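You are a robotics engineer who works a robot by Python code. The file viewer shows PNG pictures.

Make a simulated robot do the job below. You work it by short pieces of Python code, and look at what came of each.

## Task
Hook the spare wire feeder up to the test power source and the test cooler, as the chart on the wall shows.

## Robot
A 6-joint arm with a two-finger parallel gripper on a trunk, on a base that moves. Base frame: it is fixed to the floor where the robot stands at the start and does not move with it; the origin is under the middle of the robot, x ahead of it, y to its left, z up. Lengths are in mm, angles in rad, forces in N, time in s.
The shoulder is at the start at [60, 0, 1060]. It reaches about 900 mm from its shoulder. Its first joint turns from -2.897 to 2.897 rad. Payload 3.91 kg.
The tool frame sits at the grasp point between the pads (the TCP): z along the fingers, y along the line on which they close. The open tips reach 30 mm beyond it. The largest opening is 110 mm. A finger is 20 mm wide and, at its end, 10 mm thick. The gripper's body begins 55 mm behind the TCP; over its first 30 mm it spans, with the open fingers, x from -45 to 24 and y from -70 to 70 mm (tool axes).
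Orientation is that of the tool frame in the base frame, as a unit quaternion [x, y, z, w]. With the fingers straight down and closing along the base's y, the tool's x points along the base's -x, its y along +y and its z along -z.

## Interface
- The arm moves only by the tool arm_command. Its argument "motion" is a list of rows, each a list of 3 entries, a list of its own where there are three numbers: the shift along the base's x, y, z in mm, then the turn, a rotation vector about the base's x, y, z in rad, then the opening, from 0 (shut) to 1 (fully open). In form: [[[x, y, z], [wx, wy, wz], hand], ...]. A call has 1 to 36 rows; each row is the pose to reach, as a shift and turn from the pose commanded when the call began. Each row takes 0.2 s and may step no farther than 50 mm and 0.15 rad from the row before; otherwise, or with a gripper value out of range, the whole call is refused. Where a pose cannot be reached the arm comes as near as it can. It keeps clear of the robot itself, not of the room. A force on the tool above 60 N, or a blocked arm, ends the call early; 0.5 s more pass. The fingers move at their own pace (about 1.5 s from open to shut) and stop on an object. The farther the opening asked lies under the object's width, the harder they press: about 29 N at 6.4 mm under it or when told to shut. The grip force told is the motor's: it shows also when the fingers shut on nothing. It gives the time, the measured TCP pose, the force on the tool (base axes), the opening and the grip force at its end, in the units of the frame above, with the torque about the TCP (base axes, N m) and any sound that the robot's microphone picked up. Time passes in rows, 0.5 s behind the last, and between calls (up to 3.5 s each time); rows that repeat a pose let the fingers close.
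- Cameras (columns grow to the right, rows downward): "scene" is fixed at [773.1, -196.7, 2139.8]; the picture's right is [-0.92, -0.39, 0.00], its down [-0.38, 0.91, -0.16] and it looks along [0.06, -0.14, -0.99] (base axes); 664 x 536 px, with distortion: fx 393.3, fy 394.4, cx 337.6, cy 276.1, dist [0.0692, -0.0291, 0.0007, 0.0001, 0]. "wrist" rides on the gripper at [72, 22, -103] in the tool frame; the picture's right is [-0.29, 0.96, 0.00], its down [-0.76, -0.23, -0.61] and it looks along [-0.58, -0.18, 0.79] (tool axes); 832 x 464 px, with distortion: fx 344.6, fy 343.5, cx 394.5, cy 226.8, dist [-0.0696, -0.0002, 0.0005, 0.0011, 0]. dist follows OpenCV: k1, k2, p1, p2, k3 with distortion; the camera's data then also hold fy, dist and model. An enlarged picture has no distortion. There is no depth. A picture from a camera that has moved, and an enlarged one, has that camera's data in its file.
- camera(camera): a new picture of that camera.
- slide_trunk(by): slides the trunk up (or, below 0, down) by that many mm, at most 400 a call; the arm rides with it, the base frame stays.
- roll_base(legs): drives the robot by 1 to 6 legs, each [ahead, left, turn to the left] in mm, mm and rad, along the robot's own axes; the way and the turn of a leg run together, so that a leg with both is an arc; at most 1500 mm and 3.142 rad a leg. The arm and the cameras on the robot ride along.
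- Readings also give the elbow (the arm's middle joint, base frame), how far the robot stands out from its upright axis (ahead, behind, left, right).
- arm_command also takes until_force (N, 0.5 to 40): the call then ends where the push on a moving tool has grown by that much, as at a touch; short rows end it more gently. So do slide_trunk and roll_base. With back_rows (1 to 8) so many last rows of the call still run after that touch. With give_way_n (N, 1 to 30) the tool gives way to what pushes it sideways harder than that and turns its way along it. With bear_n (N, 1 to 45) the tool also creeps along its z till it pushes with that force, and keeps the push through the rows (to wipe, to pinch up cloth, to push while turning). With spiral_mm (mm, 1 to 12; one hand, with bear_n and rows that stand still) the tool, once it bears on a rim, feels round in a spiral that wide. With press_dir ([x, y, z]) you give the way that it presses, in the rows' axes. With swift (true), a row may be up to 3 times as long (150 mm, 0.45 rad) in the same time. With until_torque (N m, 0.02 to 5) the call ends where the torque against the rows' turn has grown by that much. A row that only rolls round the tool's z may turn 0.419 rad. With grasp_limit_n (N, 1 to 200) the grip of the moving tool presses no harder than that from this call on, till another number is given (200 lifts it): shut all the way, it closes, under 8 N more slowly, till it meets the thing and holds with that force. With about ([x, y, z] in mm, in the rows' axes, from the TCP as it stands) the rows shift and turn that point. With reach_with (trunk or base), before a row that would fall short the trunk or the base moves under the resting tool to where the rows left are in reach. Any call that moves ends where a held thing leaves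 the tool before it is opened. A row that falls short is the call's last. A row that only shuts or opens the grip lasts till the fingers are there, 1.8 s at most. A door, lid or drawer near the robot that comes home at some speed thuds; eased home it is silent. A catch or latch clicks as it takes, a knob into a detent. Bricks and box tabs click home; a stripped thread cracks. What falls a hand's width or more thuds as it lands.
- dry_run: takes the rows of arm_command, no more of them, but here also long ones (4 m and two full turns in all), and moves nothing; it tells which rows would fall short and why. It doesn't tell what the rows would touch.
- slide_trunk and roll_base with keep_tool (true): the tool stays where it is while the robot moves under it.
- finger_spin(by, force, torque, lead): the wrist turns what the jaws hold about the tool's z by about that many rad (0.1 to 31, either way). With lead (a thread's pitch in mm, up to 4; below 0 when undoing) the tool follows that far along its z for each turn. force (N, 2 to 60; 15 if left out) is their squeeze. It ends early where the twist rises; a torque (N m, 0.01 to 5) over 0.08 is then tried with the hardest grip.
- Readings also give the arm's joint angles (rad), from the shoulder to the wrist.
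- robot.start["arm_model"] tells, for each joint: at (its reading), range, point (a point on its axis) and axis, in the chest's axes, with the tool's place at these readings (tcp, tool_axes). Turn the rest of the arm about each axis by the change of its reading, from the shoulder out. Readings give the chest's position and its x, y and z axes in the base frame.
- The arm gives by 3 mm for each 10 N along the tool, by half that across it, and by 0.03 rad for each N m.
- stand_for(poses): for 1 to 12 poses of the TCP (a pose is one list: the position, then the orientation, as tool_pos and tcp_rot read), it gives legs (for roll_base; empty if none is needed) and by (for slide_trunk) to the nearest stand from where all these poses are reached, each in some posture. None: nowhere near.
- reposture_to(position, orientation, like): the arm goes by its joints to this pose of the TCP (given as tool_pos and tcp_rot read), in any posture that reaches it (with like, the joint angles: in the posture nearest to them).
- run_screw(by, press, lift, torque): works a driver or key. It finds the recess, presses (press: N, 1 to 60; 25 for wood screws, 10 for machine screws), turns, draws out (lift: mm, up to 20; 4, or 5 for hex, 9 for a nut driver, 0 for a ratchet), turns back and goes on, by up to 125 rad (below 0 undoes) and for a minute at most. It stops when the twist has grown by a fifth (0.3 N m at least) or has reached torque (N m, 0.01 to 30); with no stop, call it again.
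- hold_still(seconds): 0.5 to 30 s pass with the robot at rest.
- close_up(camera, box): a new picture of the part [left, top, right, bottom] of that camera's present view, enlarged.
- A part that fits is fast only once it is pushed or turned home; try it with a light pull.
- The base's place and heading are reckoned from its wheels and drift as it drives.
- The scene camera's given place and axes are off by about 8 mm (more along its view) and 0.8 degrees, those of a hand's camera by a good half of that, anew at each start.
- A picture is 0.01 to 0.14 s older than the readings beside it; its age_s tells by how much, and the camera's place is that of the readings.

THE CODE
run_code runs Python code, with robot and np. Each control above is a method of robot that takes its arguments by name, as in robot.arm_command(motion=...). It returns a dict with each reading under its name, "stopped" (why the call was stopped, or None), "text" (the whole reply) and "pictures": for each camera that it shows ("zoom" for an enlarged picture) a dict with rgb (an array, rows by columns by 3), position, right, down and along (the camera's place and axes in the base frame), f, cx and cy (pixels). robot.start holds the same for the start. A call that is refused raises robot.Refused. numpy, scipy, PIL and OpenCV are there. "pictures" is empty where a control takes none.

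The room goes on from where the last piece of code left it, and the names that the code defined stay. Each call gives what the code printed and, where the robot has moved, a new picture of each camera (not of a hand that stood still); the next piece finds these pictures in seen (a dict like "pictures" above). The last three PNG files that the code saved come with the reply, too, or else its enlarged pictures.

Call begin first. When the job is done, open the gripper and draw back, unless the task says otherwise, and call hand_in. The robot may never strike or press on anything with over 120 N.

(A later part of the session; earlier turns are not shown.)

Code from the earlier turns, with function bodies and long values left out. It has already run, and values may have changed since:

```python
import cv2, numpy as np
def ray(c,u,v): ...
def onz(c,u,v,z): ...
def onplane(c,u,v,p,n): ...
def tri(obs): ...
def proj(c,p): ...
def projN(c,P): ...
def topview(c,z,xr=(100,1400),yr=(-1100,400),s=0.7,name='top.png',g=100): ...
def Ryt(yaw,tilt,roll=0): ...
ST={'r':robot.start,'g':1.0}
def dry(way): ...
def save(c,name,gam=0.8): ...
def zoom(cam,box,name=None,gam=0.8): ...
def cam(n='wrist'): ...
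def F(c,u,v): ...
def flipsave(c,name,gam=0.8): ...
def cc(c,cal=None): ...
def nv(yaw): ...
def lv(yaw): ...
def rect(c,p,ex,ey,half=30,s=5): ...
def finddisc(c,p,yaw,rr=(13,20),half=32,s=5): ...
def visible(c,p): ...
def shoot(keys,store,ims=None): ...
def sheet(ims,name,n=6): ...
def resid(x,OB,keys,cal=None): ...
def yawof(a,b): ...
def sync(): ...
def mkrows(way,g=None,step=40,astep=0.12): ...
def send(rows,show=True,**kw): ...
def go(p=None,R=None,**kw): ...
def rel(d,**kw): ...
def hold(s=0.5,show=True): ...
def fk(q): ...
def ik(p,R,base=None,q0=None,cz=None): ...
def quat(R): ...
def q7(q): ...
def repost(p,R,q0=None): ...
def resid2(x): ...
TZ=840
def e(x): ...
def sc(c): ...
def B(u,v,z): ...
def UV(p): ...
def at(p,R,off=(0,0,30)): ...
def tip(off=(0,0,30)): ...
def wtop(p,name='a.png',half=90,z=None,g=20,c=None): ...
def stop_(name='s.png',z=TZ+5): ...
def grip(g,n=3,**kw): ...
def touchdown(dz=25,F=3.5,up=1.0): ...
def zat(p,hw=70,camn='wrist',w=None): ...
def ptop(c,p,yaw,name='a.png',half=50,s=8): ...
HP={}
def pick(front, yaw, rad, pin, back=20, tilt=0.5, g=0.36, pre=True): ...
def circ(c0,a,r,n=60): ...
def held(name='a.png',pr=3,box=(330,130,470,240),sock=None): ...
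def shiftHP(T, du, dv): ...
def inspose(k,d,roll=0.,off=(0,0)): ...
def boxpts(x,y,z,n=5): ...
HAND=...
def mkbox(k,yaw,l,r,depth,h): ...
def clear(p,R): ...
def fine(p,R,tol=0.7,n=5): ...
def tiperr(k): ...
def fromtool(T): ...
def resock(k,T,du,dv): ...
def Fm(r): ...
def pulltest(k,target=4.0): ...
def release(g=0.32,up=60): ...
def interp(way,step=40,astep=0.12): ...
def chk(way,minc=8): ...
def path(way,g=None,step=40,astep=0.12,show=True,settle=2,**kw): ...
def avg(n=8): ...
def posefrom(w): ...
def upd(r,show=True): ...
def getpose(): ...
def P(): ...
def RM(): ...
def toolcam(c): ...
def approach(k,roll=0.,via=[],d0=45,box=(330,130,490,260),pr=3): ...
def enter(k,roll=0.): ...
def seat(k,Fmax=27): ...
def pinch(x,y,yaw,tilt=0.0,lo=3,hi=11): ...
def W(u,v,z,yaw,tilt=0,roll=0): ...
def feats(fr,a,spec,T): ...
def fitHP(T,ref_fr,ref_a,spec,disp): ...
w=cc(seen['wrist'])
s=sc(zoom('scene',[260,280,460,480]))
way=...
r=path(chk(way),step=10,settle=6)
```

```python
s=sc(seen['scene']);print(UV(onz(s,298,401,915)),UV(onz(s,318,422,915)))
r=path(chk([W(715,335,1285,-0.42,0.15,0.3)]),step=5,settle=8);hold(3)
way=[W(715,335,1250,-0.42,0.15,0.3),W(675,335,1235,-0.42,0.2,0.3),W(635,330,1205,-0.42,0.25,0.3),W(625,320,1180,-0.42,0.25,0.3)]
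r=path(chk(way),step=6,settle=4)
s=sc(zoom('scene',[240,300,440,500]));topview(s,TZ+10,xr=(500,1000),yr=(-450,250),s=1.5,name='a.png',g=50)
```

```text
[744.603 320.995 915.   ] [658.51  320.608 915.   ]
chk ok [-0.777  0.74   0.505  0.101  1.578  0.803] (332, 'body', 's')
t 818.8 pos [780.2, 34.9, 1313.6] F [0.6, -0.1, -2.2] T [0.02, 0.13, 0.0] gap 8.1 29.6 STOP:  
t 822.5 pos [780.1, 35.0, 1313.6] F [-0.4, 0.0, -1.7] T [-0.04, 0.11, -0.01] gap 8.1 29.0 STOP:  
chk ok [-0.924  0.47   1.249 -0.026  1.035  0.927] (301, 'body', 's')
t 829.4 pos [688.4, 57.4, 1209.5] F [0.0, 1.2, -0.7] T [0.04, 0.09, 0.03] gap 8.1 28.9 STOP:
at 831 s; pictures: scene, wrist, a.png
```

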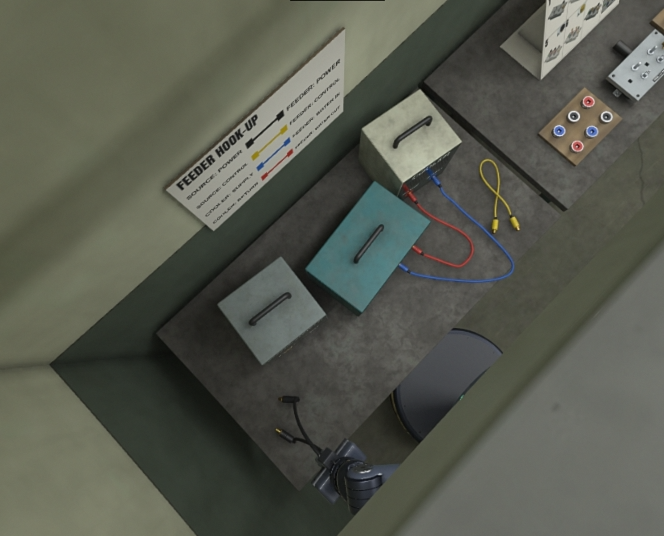

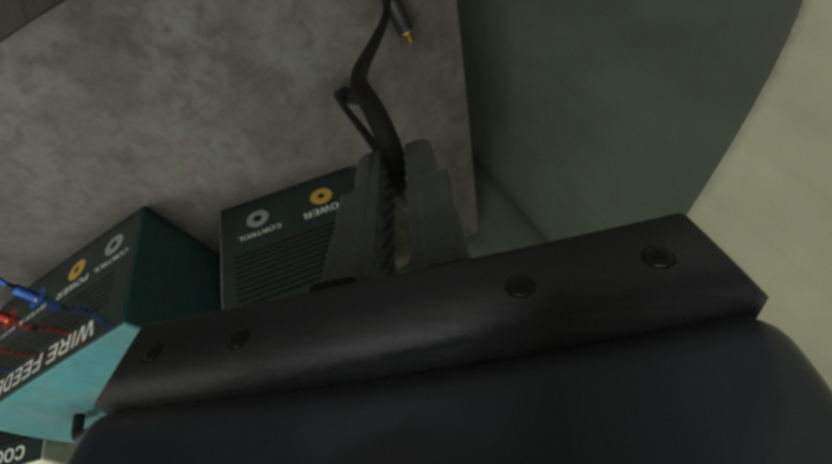

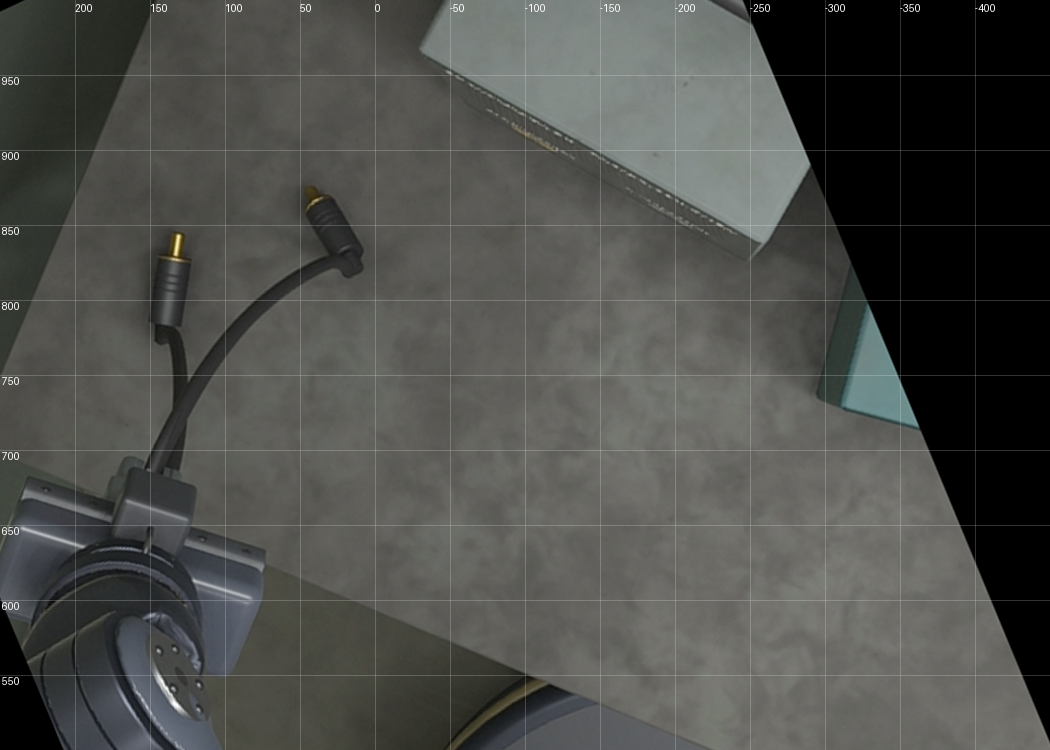

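```python
way=[W(640,240,1150,-0.35,0.2,0.5),W(660,150,1090,-0.3,0.1,0.7)]
r=path(chk(way),step=8,astep=0.05,settle=4)
s=sc(zoom('scene',[240,300,440,500]));topview(s,TZ+10,xr=(500,1000),yr=(-450,250),s=1.5,name='a.png',g=50)
```

```text
chk ok [-0.307  0.434  1.731  0.875  0.923 -0.349] (122, 'body', 'f')
t 839.3 pos [661.6, -126.3, 1113.4] F [-1.8, -0.7, 1.2] T [0.0, -0.01, 0.0] gap 8.1 29.6 STOP:
at 840 s; pictures: scene, wrist, a.png
```

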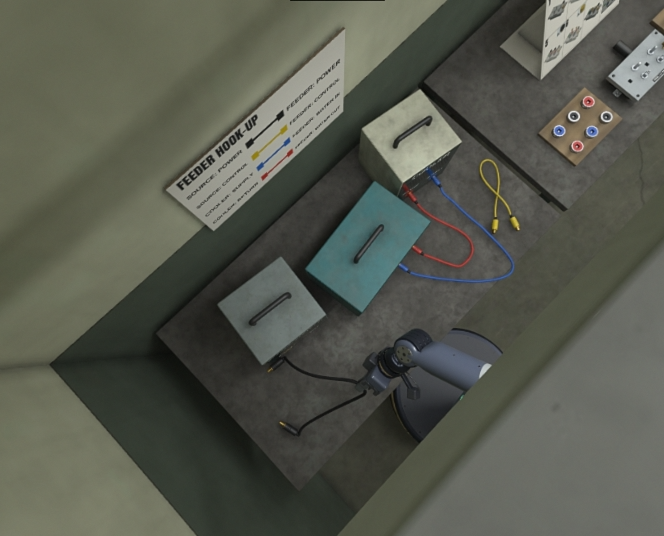

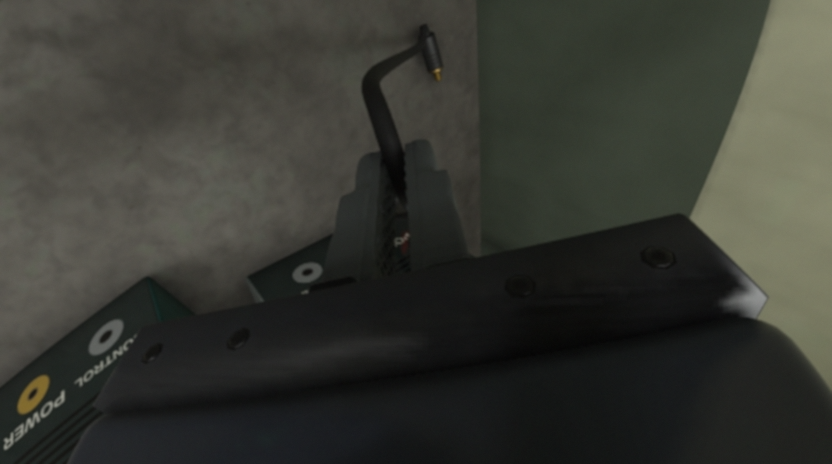

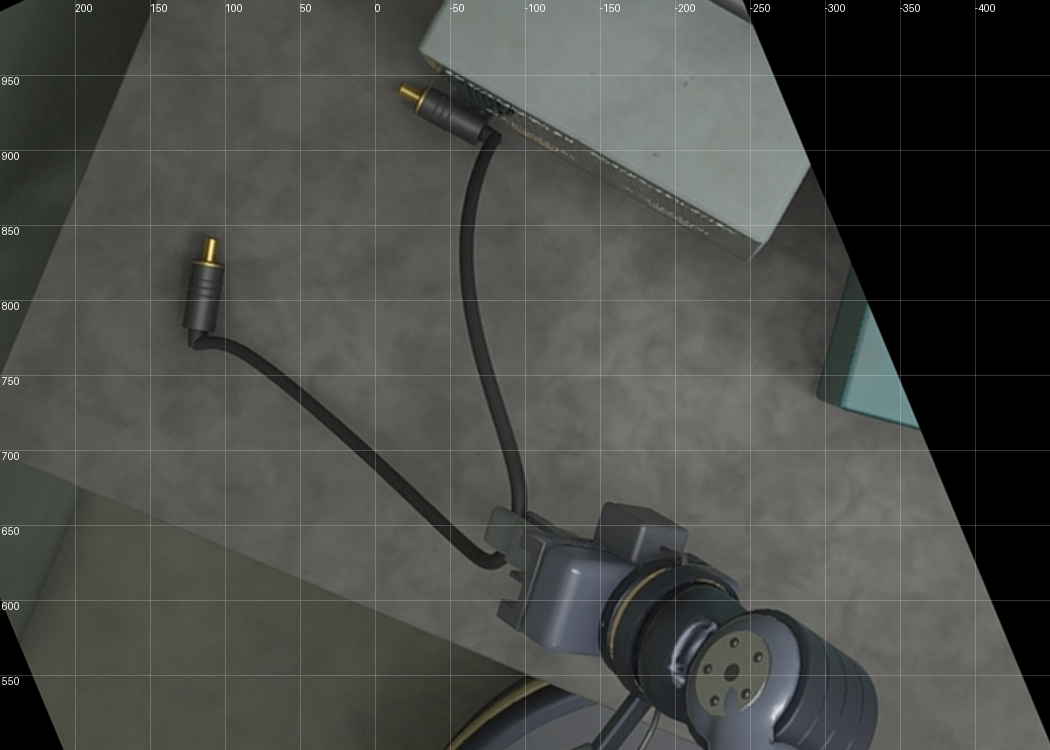

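```python
way=[W(675,60,1010,-0.3,0.05,0.85),W(680,0,930,-0.3,0.0,0.9),W(680,-25,875,-0.3,0.0,0.8)]
r=path(chk(way),step=8,astep=0.05,settle=4);print(Fm(r),r['torque'])
s=sc(zoom('scene',[240,280,460,500]));topview(s,TZ+10,xr=(500,1000),yr=(-450,250),s=1.5,name='a.png',g=50)
```

```text
chk ok [ 0.177  1.023  1.664  0.97   0.996 -1.042] (43, 'body', 't')
t 848.8 pos [615.1, -299.0, 895.3] F [-0.3, 0.6, 0.2] T [0.0, 0.02, 0.05] gap 8.3 29.1 STOP:  
[ 0.19  0.18 -0.18] [0.0, 0.02, 0.05]
at 849 s; pictures: scene, wrist, a.png
```

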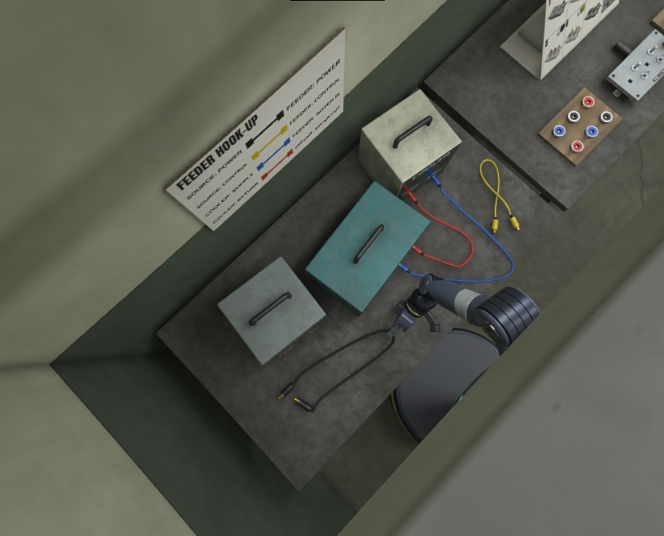

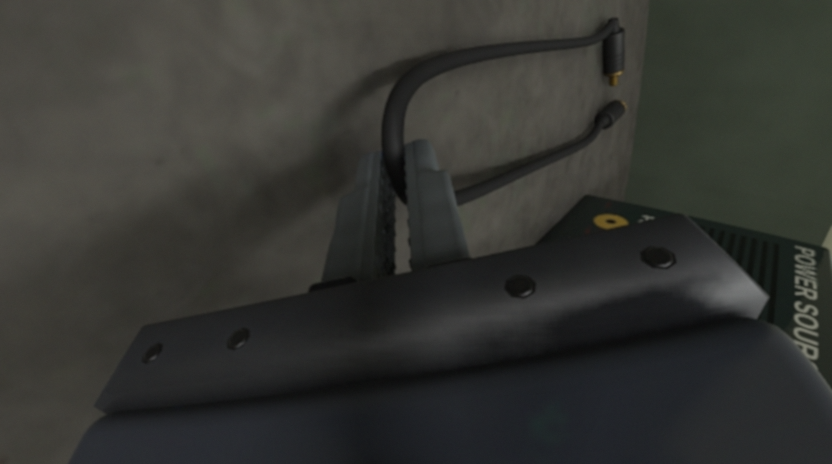

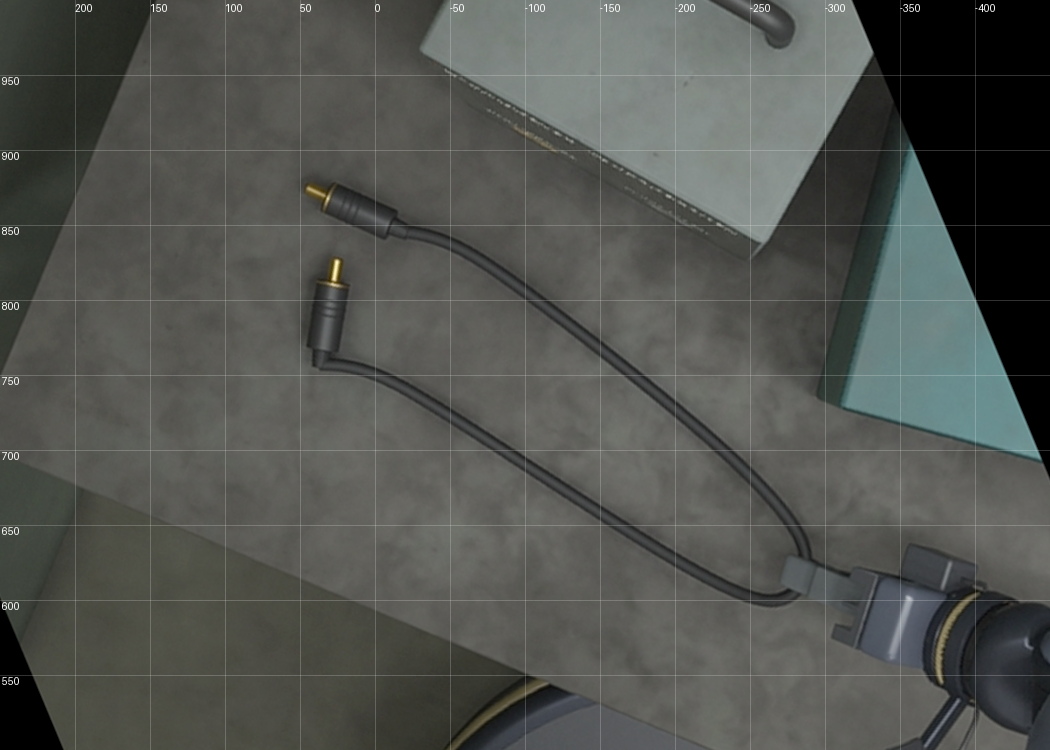

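```python
r=path(chk([W(680,-25,860,-0.3,0.0,0.55)]),step=6,astep=0.05,settle=3)
send([[[0,0,0],[0,0,0],g] for g in (0.12,0.25,0.25)]);ST['g']=0.25
r=rel(-RM()[:,2]*20+[0,0,15],step=8)
r=path(chk([W(680,-40,980,-0.3,0.1,0.2)]),step=25,settle=3);hold(2)
s=sc(zoom('scene',[240,280,460,500]));topview(s,TZ+10,xr=(500,1000),yr=(-450,250),s=1.5,name='a.png',g=50)
```

```text
chk ok [ 0.068  0.954  1.714  0.842  0.765 -0.862] (49, 'body', 't')
t 850.5 pos [615.7, -294.0, 885.7] F [0.4, 0.4, 0.0] T [0.04, -0.01, -0.02] gap 8.4 29.3 STOP:  
t 851.9 pos [615.9, -293.9, 885.7] F [0.3, 0.2, 0.2] T [-0.01, 0.01, 0.01] gap 27.2 0.1 STOP:  
t 853.4 pos [612.8, -303.5, 916.8] F [-0.4, 0.4, -0.3] T [-0.04, 0.02, 0.01] gap 27.2 0.0 STOP:  
chk ok [-0.083  0.533  1.818  0.308  0.716 -0.241] (70, 'bump', 'f')
t 855.2 pos [612.8, -298.4, 1008.9] F [0.6, -0.4, -0.4] T [0.03, -0.01, 0.03] gap 27.2 0.0 STOP:  
t 857.2 pos [612.8, -298.4, 1008.8] F [-0.5, 0.3, 0.3] T [0.0, -0.01, 0.0] gap 27.2 0.1 STOP:
at 857 s; pictures: scene, wrist, a.png
```

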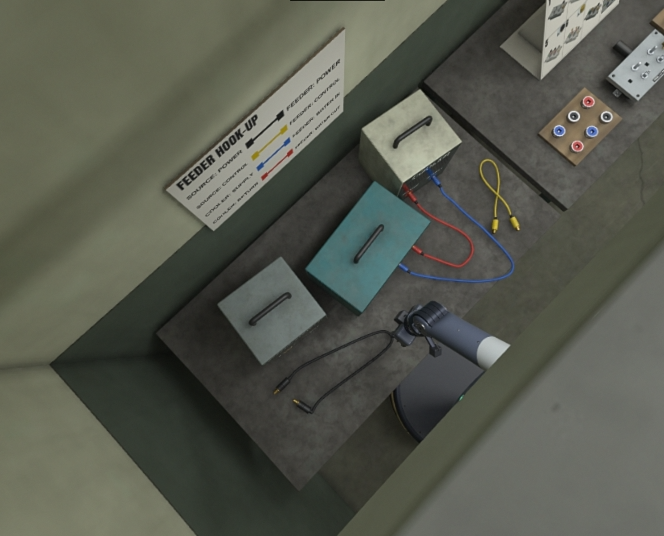

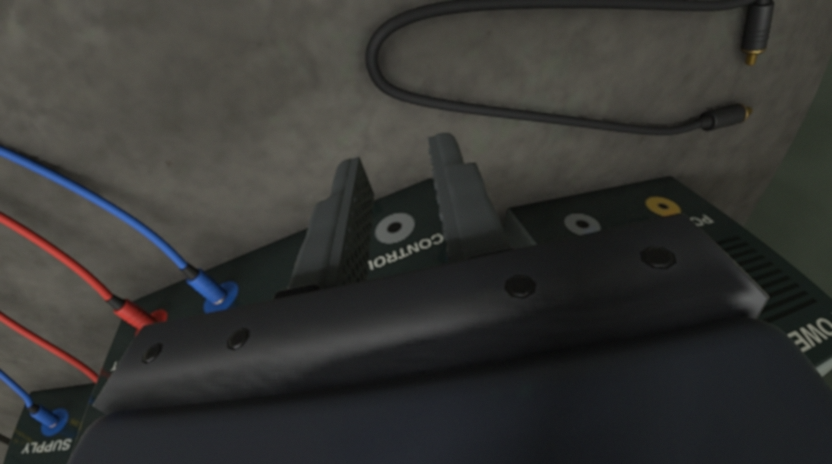

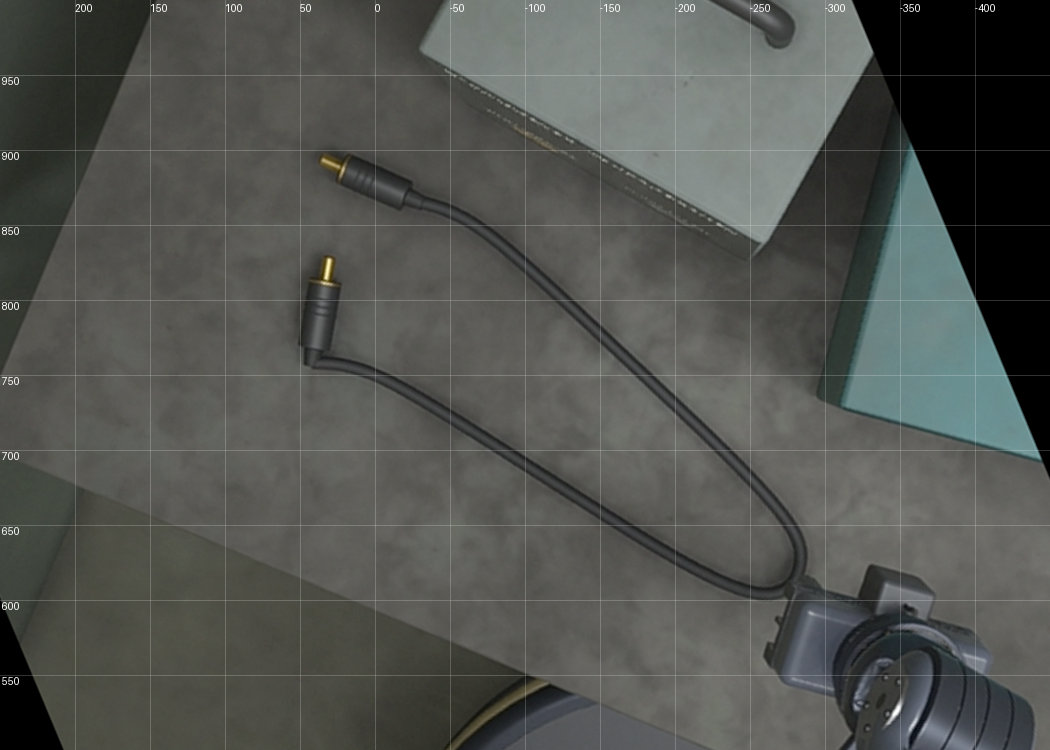

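```python
yaw=1.13;pc=np.array([880,0,TZ+11.]);R=Ryt(0.6,0.1)
way=[(at((720,-80,1000),Ryt(0.2,0.1)),Ryt(0.2,0.1)),(at((850,25,915),R),R)]
r=path(chk(way),g=0.7,step=25,astep=0.14,settle=4);print(r['joint angles'])
c=zat((850,15,851),190);topview(c,TZ+11,xr=(740,940),yr=(-80,120),s=4,name='a.png',g=10)
for t in (0,-0.15,-0.25): R=Ryt(yaw,t);p=at(pc+8*nv(yaw)-[0,0,10],R);print(t,clear(p,R),ik(p,R))
```

```text
chk ok [-0.747  1.273  0.588  0.026  1.184 -0.249] (39, 'body', 's')
t 862.3 pos [848.3, 24.4, 943.0] F [-0.4, -0.1, -0.3] T [0.03, 0.02, 0.02] gap 76.6 0.1 STOP:  
[-0.747, 1.264, 0.0, 0.607, 0.024, 1.168, -0.246]
0 {'body': (15, 's'), 'bump': (73, 's'), 'cam': (54, 's'), 'wrist': (21, 's')} (array([-0.715,  1.643,  0.035, -0.   ,  1.452, -0.803]), 3.3)
-0.15 {'body': (28, 's'), 'bump': (78, 't'), 'cam': (56, 's'), 'wrist': (29, 's')} (array([-0.749,  1.643,  0.035, -0.104,  1.497, -0.763]), 20.7)
-0.25 {'body': (37, 's'), 'bump': (72, 't'), 'cam': (56, 's'), 'wrist': (41, 's')} (array([-0.771,  1.646,  0.035, -0.17 ,  1.528, -0.744]), 32.6)
at 862 s; pictures: scene, wrist, a.png
```

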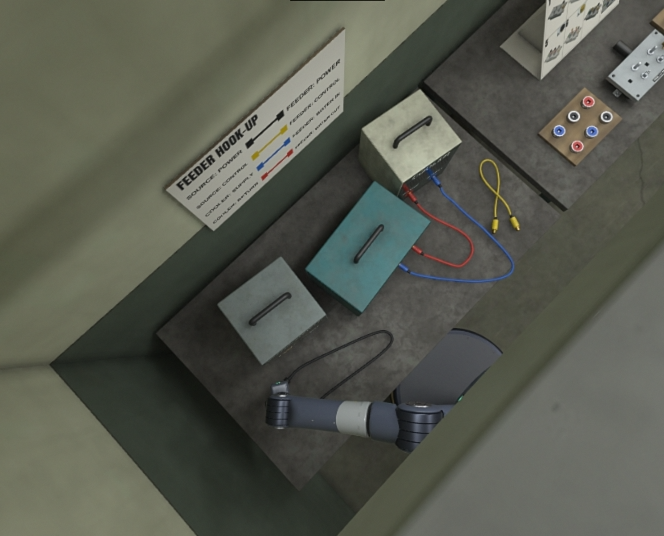

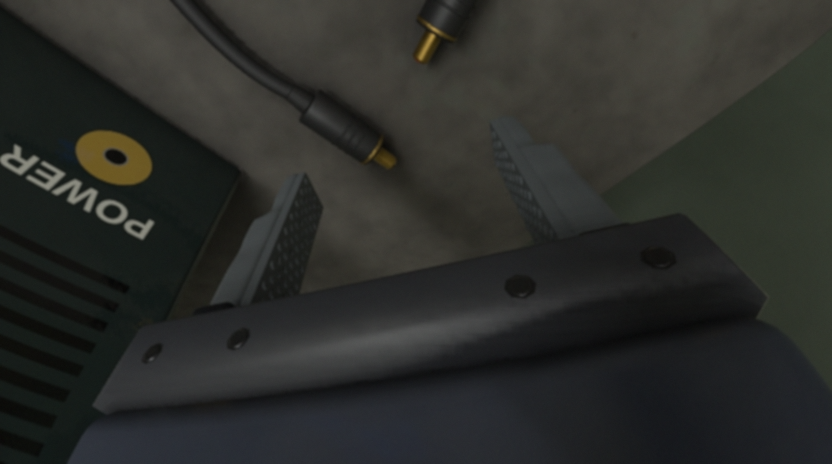

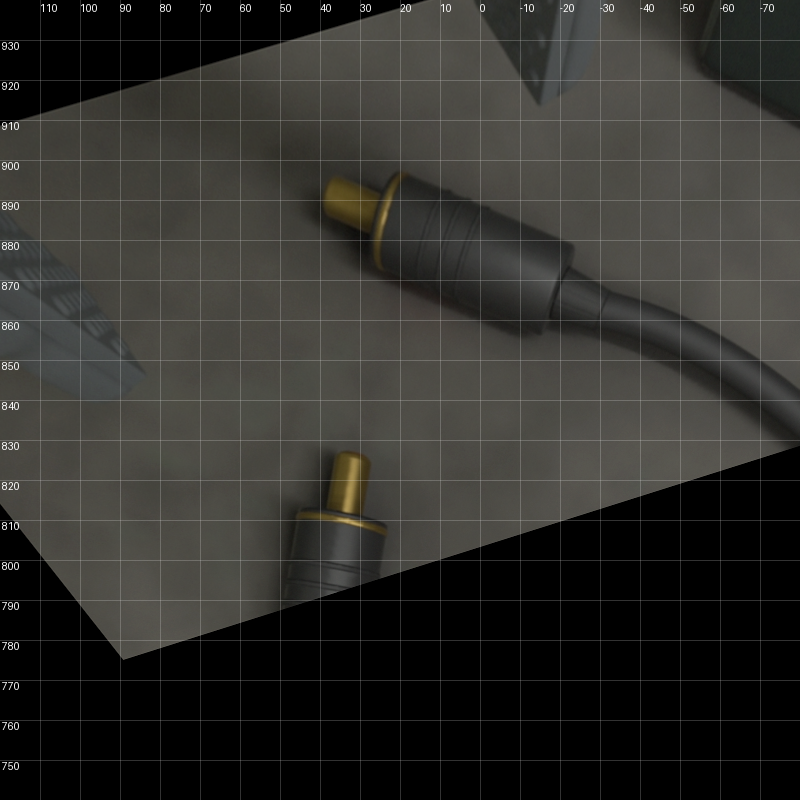

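```python
T0=toolcam(seen['wrist'])
for uv in[(148,320),(682,214),(97,407),(767,298)]: print(onplane(T0,*uv,(0,0,-55),np.array([0,0,1.])),onplane(T0,*uv,(24,0,0),np.array([1,0,0.])))
fr=np.array([885,23.5,851.5]);ctr=fr-22*nv(1.18)
for yw,off in[(1.18,0),(1.0,10),(0.95,10),(1.05,12)]:
    R=Ryt(yw,0.5);h=10.5;GP=np.array([10-h/np.sin(.5)/2,0,30-h/np.cos(.5)/2]);p=at(ctr+off*lv(yw),R,GP);print(yw,off,clear(p,R),ik(p,R))
```

```text
[ 22.047 -55.371 -55.   ] [ 24.    -52.201 -57.017]
[ 20.457  57.423 -55.   ] [ 24.     54.482 -58.537]
[ -14.438 -113.492  -55.   ] [ 24.    -51.606 -77.026]
[-13.158  85.552 -55.   ] [ 24.     54.602 -76.63 ]
1.18 0 {'body': (-9, 's'), 'bump': (42, 's'), 'cam': (46, 's'), 'wrist': (10, 's')} (array([-0.578,  1.357,  0.734,  0.566,  0.844, -1.327]), 0.0)
1.0 10 {'body': (13, 's'), 'bump': (60, 's'), 'cam': (54, 't'), 'wrist': (40, 's')} (array([-0.61 ,  1.297,  0.87 ,  0.562,  0.683, -1.167]), 0.0)
0.95 10 {'body': (14, 's'), 'bump': (61, 's'), 'cam': (54, 't'), 'wrist': (42, 's')} (array([-0.618,  1.289,  0.889,  0.55 ,  0.649, -1.111]), 0.0)
1.05 12 {'body': (13, 's'), 'bump': (60, 's'), 'cam': (54, 't'), 'wrist': (40, 's')} (array([-0.606,  1.302,  0.857,  0.572,  0.714, -1.22 ]), 0.0)
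at 862 s; pictures: none, as the robot has not moved
```

```python
HAND['body']=boxpts((-24,26),(-62,62),(-125,-55),9)
HP['L']=45
yw=1.1
pick(ctr+4*lv(yw)+22*nv(yw),yw,11.5,16.5,back=22,g=0.42)
r=rel((-25,10,45),step=12,settle=3)
T=held(pr=4.5,box=(320,110,480,240))
```

```text
chk ok [-0.591  1.305  0.808  0.56   0.783 -1.251] (12, 'body', 's')
t 864.5 pos [869.0, -4.8, 884.6] F [1.0, 0.3, 0.2] T [0.03, 0.01, 0.0] gap 45.9 0.1 STOP:  
t 865.2 pos [866.6, -7.8, 884.8] F [0.0, -0.4, 0.4] T [0.03, -0.01, 0.03] gap 45.9 0.0 STOP:  
t 867.5 pos [865.3, -7.7, 871.5] F [0.0, -0.4, 1.3] T [0.02, 0.01, 0.03] gap 45.8 0.2 STOP: stopped in row 9: the force on the tool changed by as much a 
STOPPED stopped in row 9: the force on the tool changed by as much as was asked; the commanded pose now lies on the row's line, as far along as the tool got [865.3, -7.7, 871.5] [0.0, -0.4, 1.3]
low corner z 839.0981514184026
t 868.1 pos [864.6, -8.8, 872.9] F [-0.7, 1.1, -0.4] T [0.02, 0.03, -0.02] gap 45.8 0.0 STOP:  
t 870.1 pos [865.1, -8.6, 873.0] F [0.4, -0.2, 0.8] T [0.06, 0.0, 0.0] gap 20.6 28.6 STOP:  
front in tool [-21.906  -1.707  35.971] axis [-0.878  0.     0.479]
t 871.8 pos [838.7, 2.5, 917.2] F [-0.4, -0.1, -0.3] T [0.0, -0.03, -0.01] gap 20.6 29.0 STOP:
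at 872 s; pictures: scene, wrist, a.png
```

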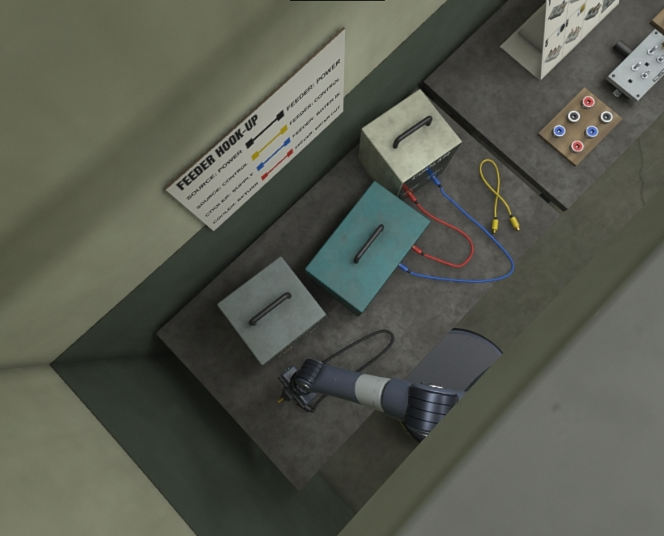

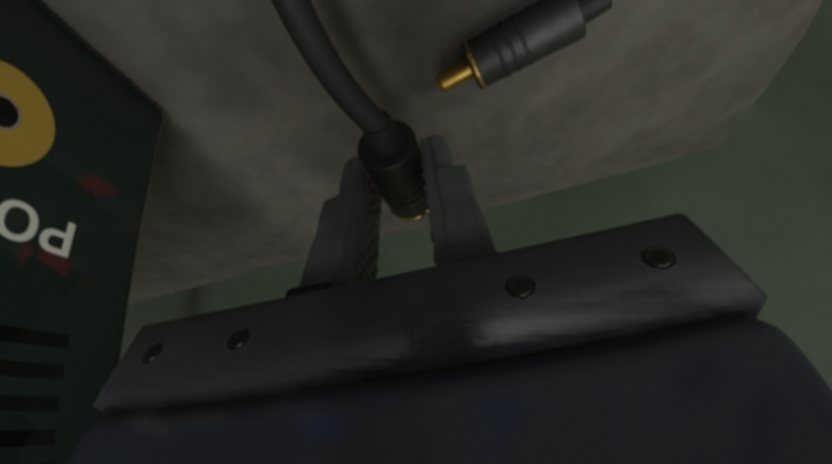

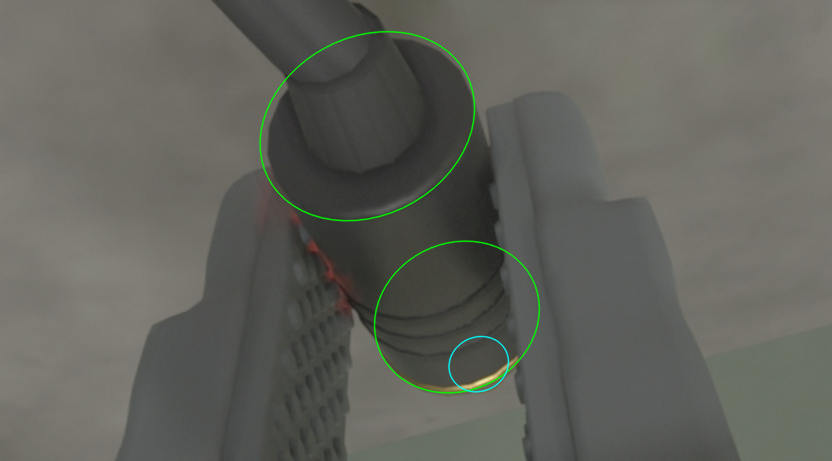

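```python
R=Ryt(0.3,0.5)
way=[((800,-25,925),R),inspose('sP',60),inspose('sP',35)]
path(chk(way),step=15,astep=0.08,settle=4);print(tiperr('sP'))
T=held(sock='sP',pr=4.5,box=(330,150,490,280))
zoom('scene',[240,300,440,480],'b.png');
```

```text
chk ok [-0.759  1.109  1.144 -0.646  0.658  1.35 ] (46, 'body', 's')
t 877.5 pos [821.0, -64.0, 913.8] F [-0.2, 0.0, -0.9] T [-0.02, 0.0, -0.03] gap 20.6 29.0 STOP:  
(array([-36.917,  -0.569,   1.982]), array([-0.001,  0.001]))
at 878 s; pictures: scene, wrist, a.png, b.png
```

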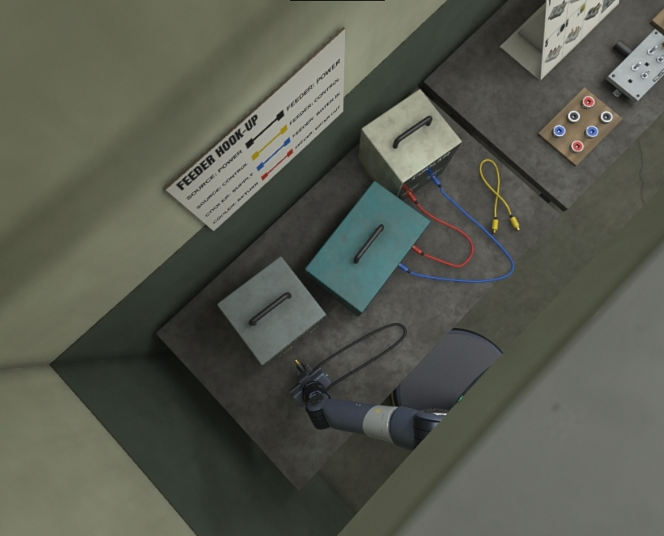

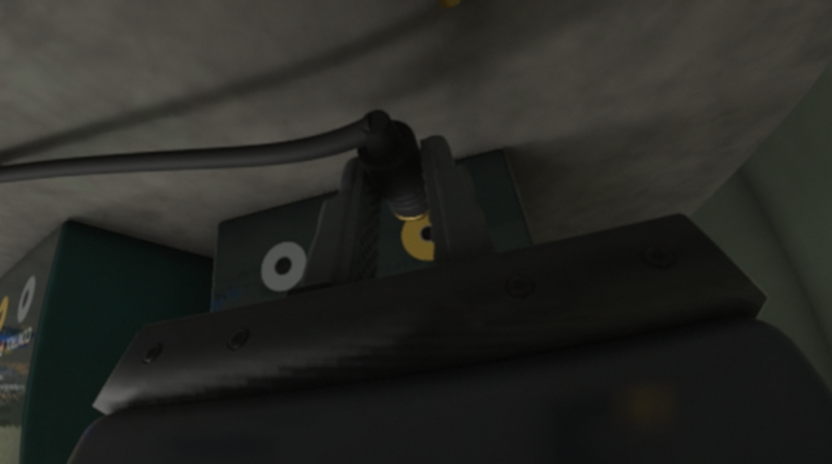

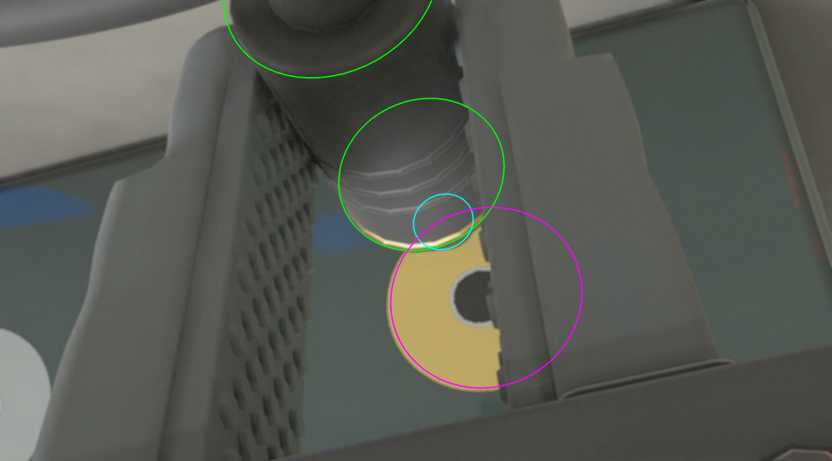

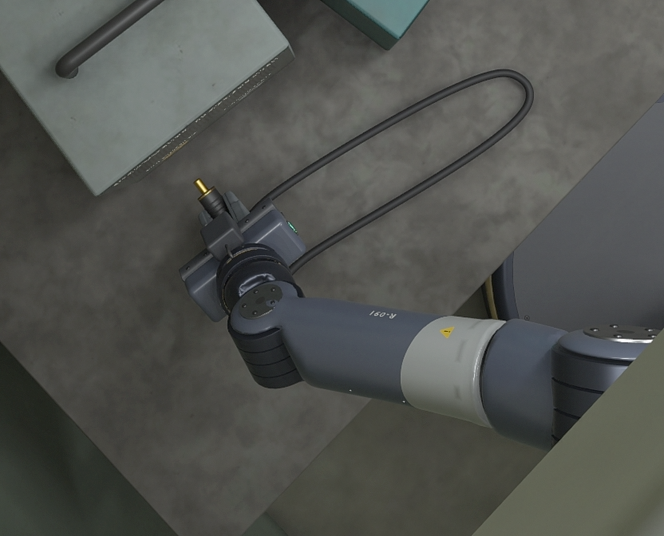

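```python
resock('sP',T,-3,2)
path(chk([inspose('sP',8)]),step=8,settle=2,show=False)
ok=False
if enter('sP')>5: ok=seat('sP',30);print('snap',ok)
T=held(sock='sP',pr=4.5,box=(330,130,490,260))
zoom('scene',[260,335,330,400],'b.png');
if ok: pulltest('sP')
```

```text
socket moved [-0.284 -0.513  0.246] (np.float64(483.8990884389949), np.float64(294.62015094076247))
chk ok [-0.722  1.144  1.062 -0.605  0.679  1.268] (48, 'bump', 's')
fine 4 [-0.796  0.735  1.178]
(array([-2.923, -0.299, -1.117]), array([-0.001,  0.001]))
t 886.7 pos [861.6, -86.3, 911.3] F [-1.9, 0.3, 0.6] T [0.05, 0.01, 0.0] gap 20.6 29.1 STOP: stopped in row 15: the force on the tool changed by as much  
STOPPED stopped in row 15: the force on the tool changed by as much as was asked; the commanded pose now lies on the row's line, as far along as the tool got [861.6, -86.3, 911.3] [-1.9, 0.3, 0.6]
(array([11.805, -0.003, -2.526]), array([-0.   , -0.006]))
[11.777  0.59  -2.291] Fn -5.2 [-4.33  2.89 -2.21] [0.07, 0.11, 0.03] 20.6 None
[12.107 -0.148 -1.515] Fn -8.8 [-7.71  4.28  0.46] [0.04, 0.13, 0.0] 20.6 None
[11.898 -0.74  -2.51 ] Fn -12.0 [-10.37   5.95   0.07] [0.07, 0.18, -0.01] 20.6 None
[12.492  0.088 -1.242] Fn -15.4 [-13.03   8.26  -1.02] [0.14, 0.28, 0.05] 20.6 None
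  >> heard: snap
[16.954  0.95  -2.507] Fn -12.3 [-9.54  8.24 -0.35] [0.17, 0.21, 0.1] 20.6 snap
snap True
pull -6.1 [-4.73  3.99 -0.32] [17.192 -0.878 -1.853] None
pull -1.3 [-0.98  0.93 -2.74] [17.164 -0.82  -1.82 ] None
pull 2.6 [ 2.2  -1.49 -2.82] [15.518  0.169 -0.921] None
pull 5.1 [ 5.23 -1.16 -3.59] [16.465  0.01  -1.678] None
relaxed [ 2.13 -0.18 -2.9 ] [16.413  0.02  -1.638]
at 897 s; pictures: scene, wrist, a.png, b.png
```

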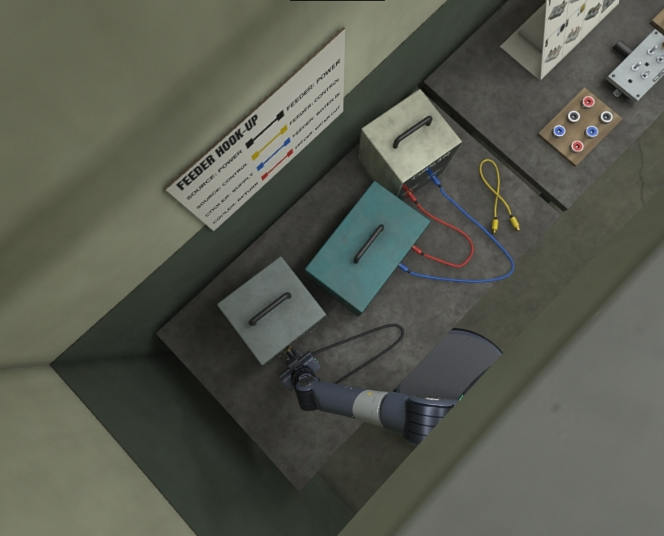

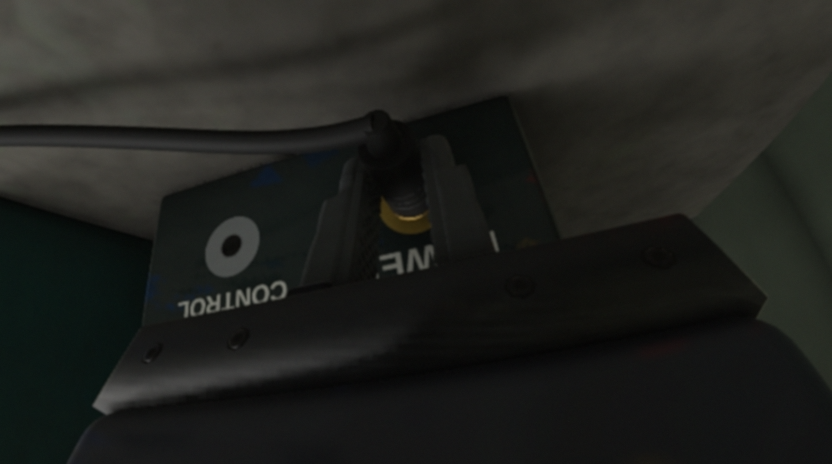

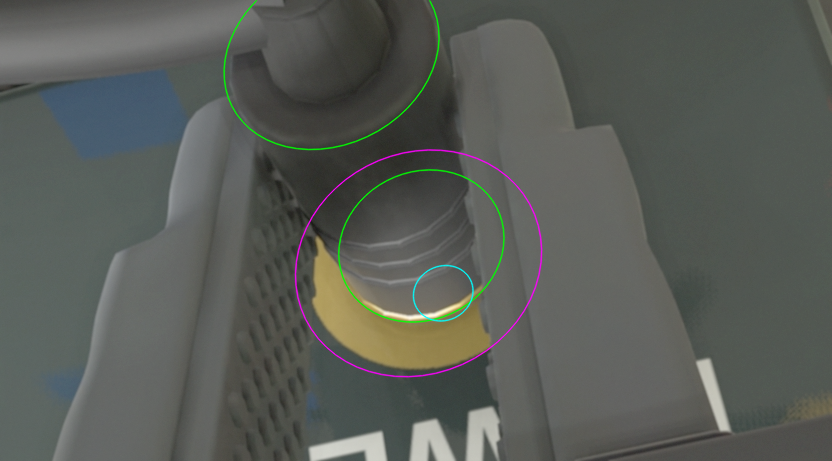

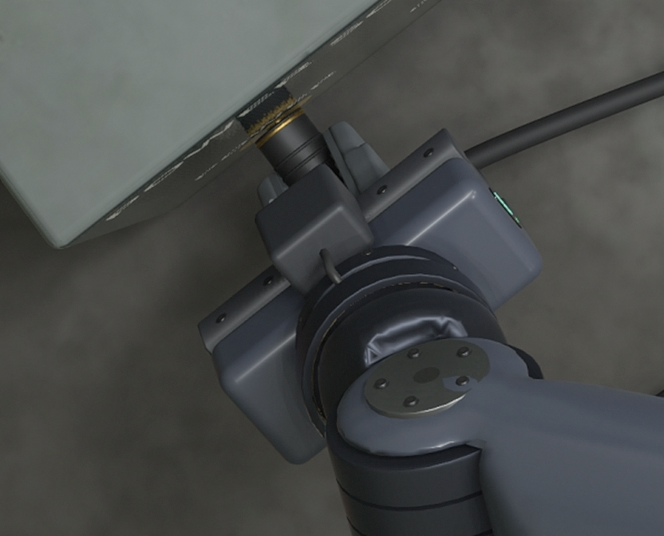

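```python
release(0.4)
R=Ryt(-0.2,0.15)
r=path(chk([(ST['cp']+[-40,20,20],None),(at((790,-10,935),R),R)]),step=25,settle=4)
grip(0.7,3)
Wr=wtop((780,-20,TZ+11.5),half=100,g=10);
```

```text
t 897.9 pos [866.8, -90.1, 912.3] F [0.2, 0.5, 0.2] T [-0.01, -0.01, -0.01] gap 43.7 0.1 STOP:  
t 899.4 pos [840.4, -74.6, 963.7] F [-0.4, 0.0, 0.1] T [0.01, 0.01, -0.01] gap 43.7 0.1 STOP:  
chk ok [-0.769  1.025  1.039 -0.101  0.954  0.634] (74, 'bump', 's')
t 901.5 pos [783.8, -8.8, 965.9] F [-0.7, 0.7, -0.2] T [0.04, 0.06, 0.01] gap 43.7 0.1 STOP:  
t 902.7 pos [783.5, -8.7, 965.4] F [-0.7, 0.3, -0.9] T [0.05, 0.0, 0.0] gap 76.9 0.2 STOP:
at 903 s; pictures: scene, wrist, a.png
```

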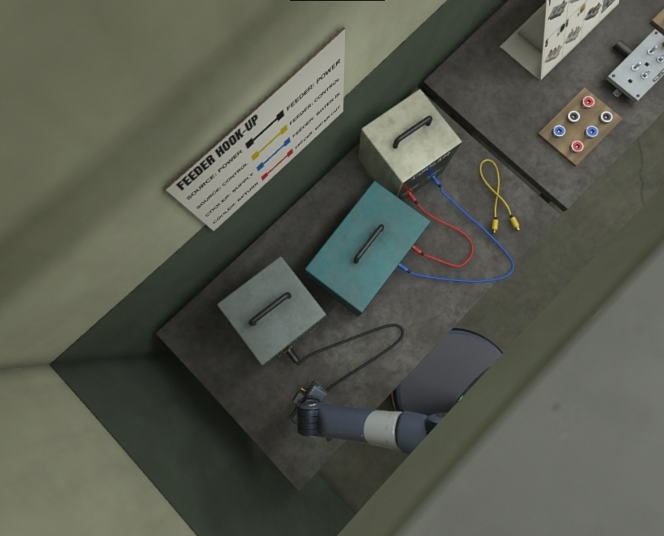

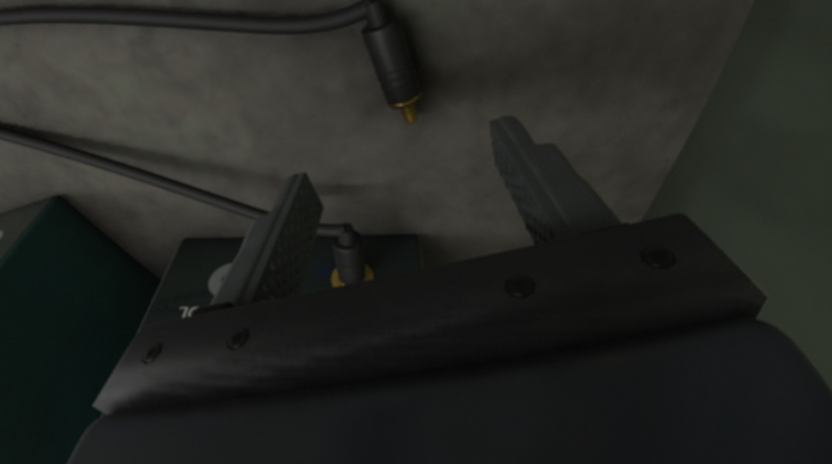

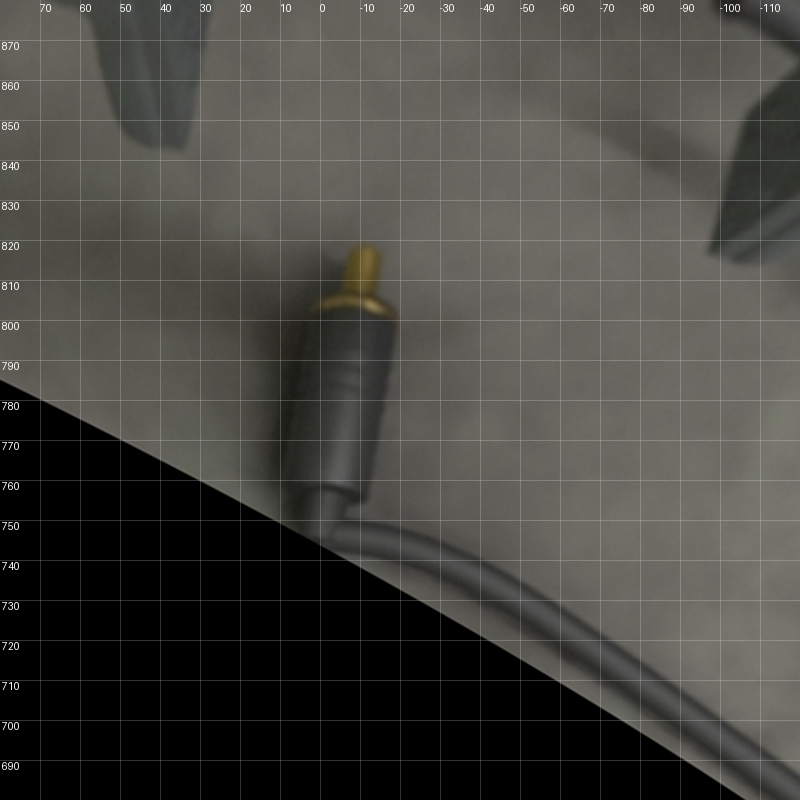

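```python
pick(np.array([802,-8.3,851.5]),-0.16,11.5,16.5,back=22,g=0.42)
r=rel((-10,-5,45),step=12,settle=3)
T=held(pr=4.5,box=(320,110,480,240))
R=Ryt(-0.25,0.45)
r=path(chk([((680,-40,1070),R),((600,-130,1180),R),((560,-250,1200),R)]),step=12,settle=4);print(Fm(r))
zoom('scene',[270,280,490,480],'b.png');
```

```text
chk ok [-0.86   1.081  1.338 -0.774  0.418  1.3  ] (66, 'cam', 't')
t 904.4 pos [767.2, -2.2, 886.9] F [0.3, -0.9, -0.1] T [-0.01, -0.01, 0.02] gap 46.8 0.1 STOP:  
t 905.1 pos [769.8, -4.6, 886.6] F [-0.1, -0.1, 0.3] T [-0.01, -0.03, 0.02] gap 46.8 0.1 STOP:  
t 907.6 pos [770.4, -3.6, 870.6] F [0.5, 0.1, 0.5] T [0.0, -0.02, 0.0] gap 46.8 0.1 STOP: stopped in row 10: the force on the tool changed by as much  
STOPPED stopped in row 10: the force on the tool changed by as much as was asked; the commanded pose now lies on the row's line, as far along as the tool got [770.4, -3.6, 870.6] [0.5, 0.1, 0.5]
low corner z 839.2736115905496
t 908.2 pos [770.5, -3.7, 870.7] F [0.2, -0.5, 0.0] T [-0.01, -0.01, -0.01] gap 46.8 0.1 STOP:  
t 910.2 pos [769.7, -3.1, 870.7] F [-0.3, -0.1, 0.4] T [0.03, -0.01, 0.01] gap 20.8 29.0 STOP:  
front in tool [-19.823  -0.675  33.361] axis [-0.877  0.     0.48 ]
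t 911.7 pos [759.7, -8.9, 916.0] F [1.0, 0.3, -0.9] T [0.03, -0.03, -0.02] gap 20.8 28.7 STOP:  
chk ok [-0.347 -0.093  1.917 -0.118  0.879  0.264] (125, 'cam', 't')
t 921.8 pos [559.4, -250.0, 1200.1] F [1.1, -0.9, 0.2] T [-0.01, -0.01, -0.02] gap 20.8 29.3 STOP:  
[ 0.24  0.19 -0.03]
at 922 s; pictures: scene, wrist, a.png, b.png
```

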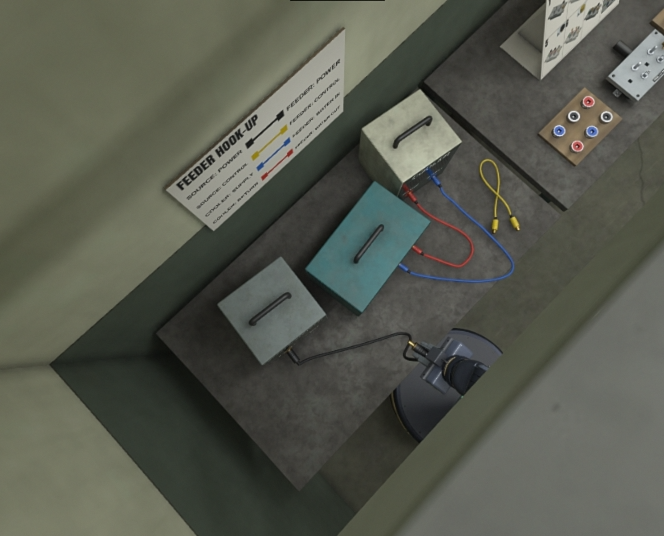

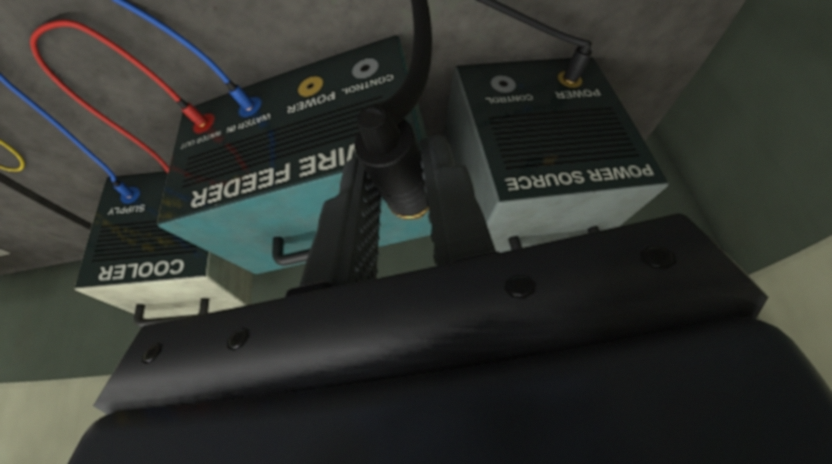

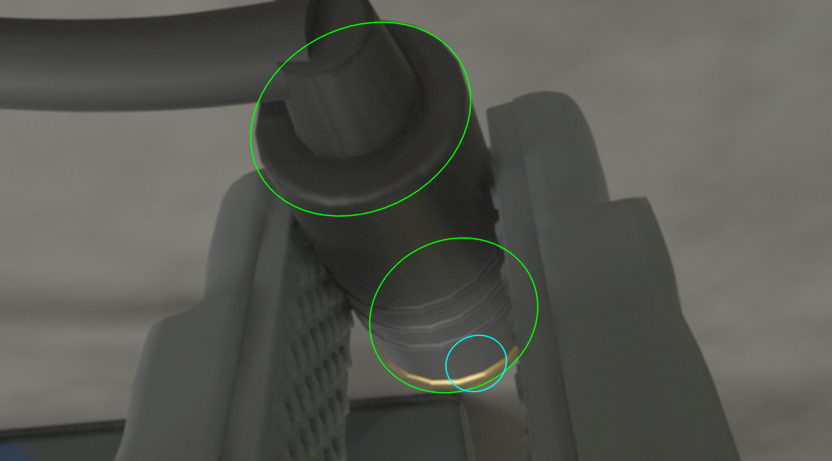

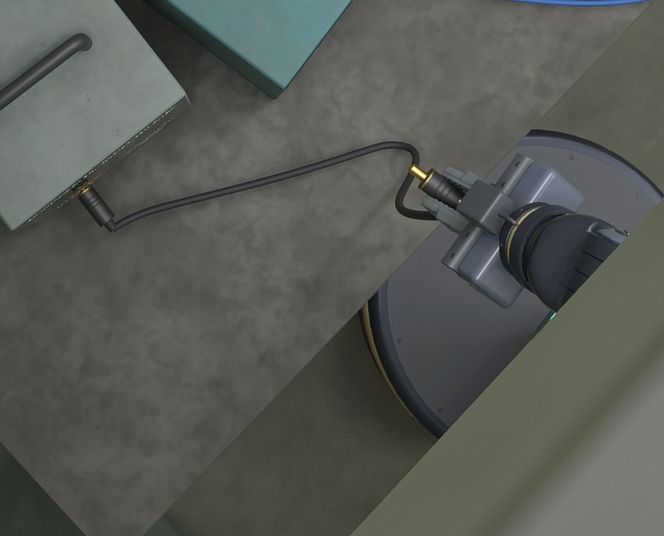

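```python
shiftHP(T,0,-4)
R=Ryt(-0.25,0.4)
r=path(chk([((560,-220,1300),R),((530,-100,1300),R),((520,-110,1220),R),((540,-220,1160),R),((570,-320,1070),R)]),step=14,settle=4);print(Fm(r))
zoom('scene',[270,260,510,480],'b.png');
```

```text
shift [0.303 0.106 0.554]
chk ok [-0.094  0.217  2.061  0.038  0.464 -0.075] (157, 'bump', 'f')
t 931.7 pos [572.5, -318.5, 1069.1] F [-0.9, 0.7, -0.8] T [0.0, 0.02, -0.02] gap 20.8 28.6 STOP:  
[ 0.34  0.22 -0.92]
at 932 s; pictures: scene, wrist, b.png
```

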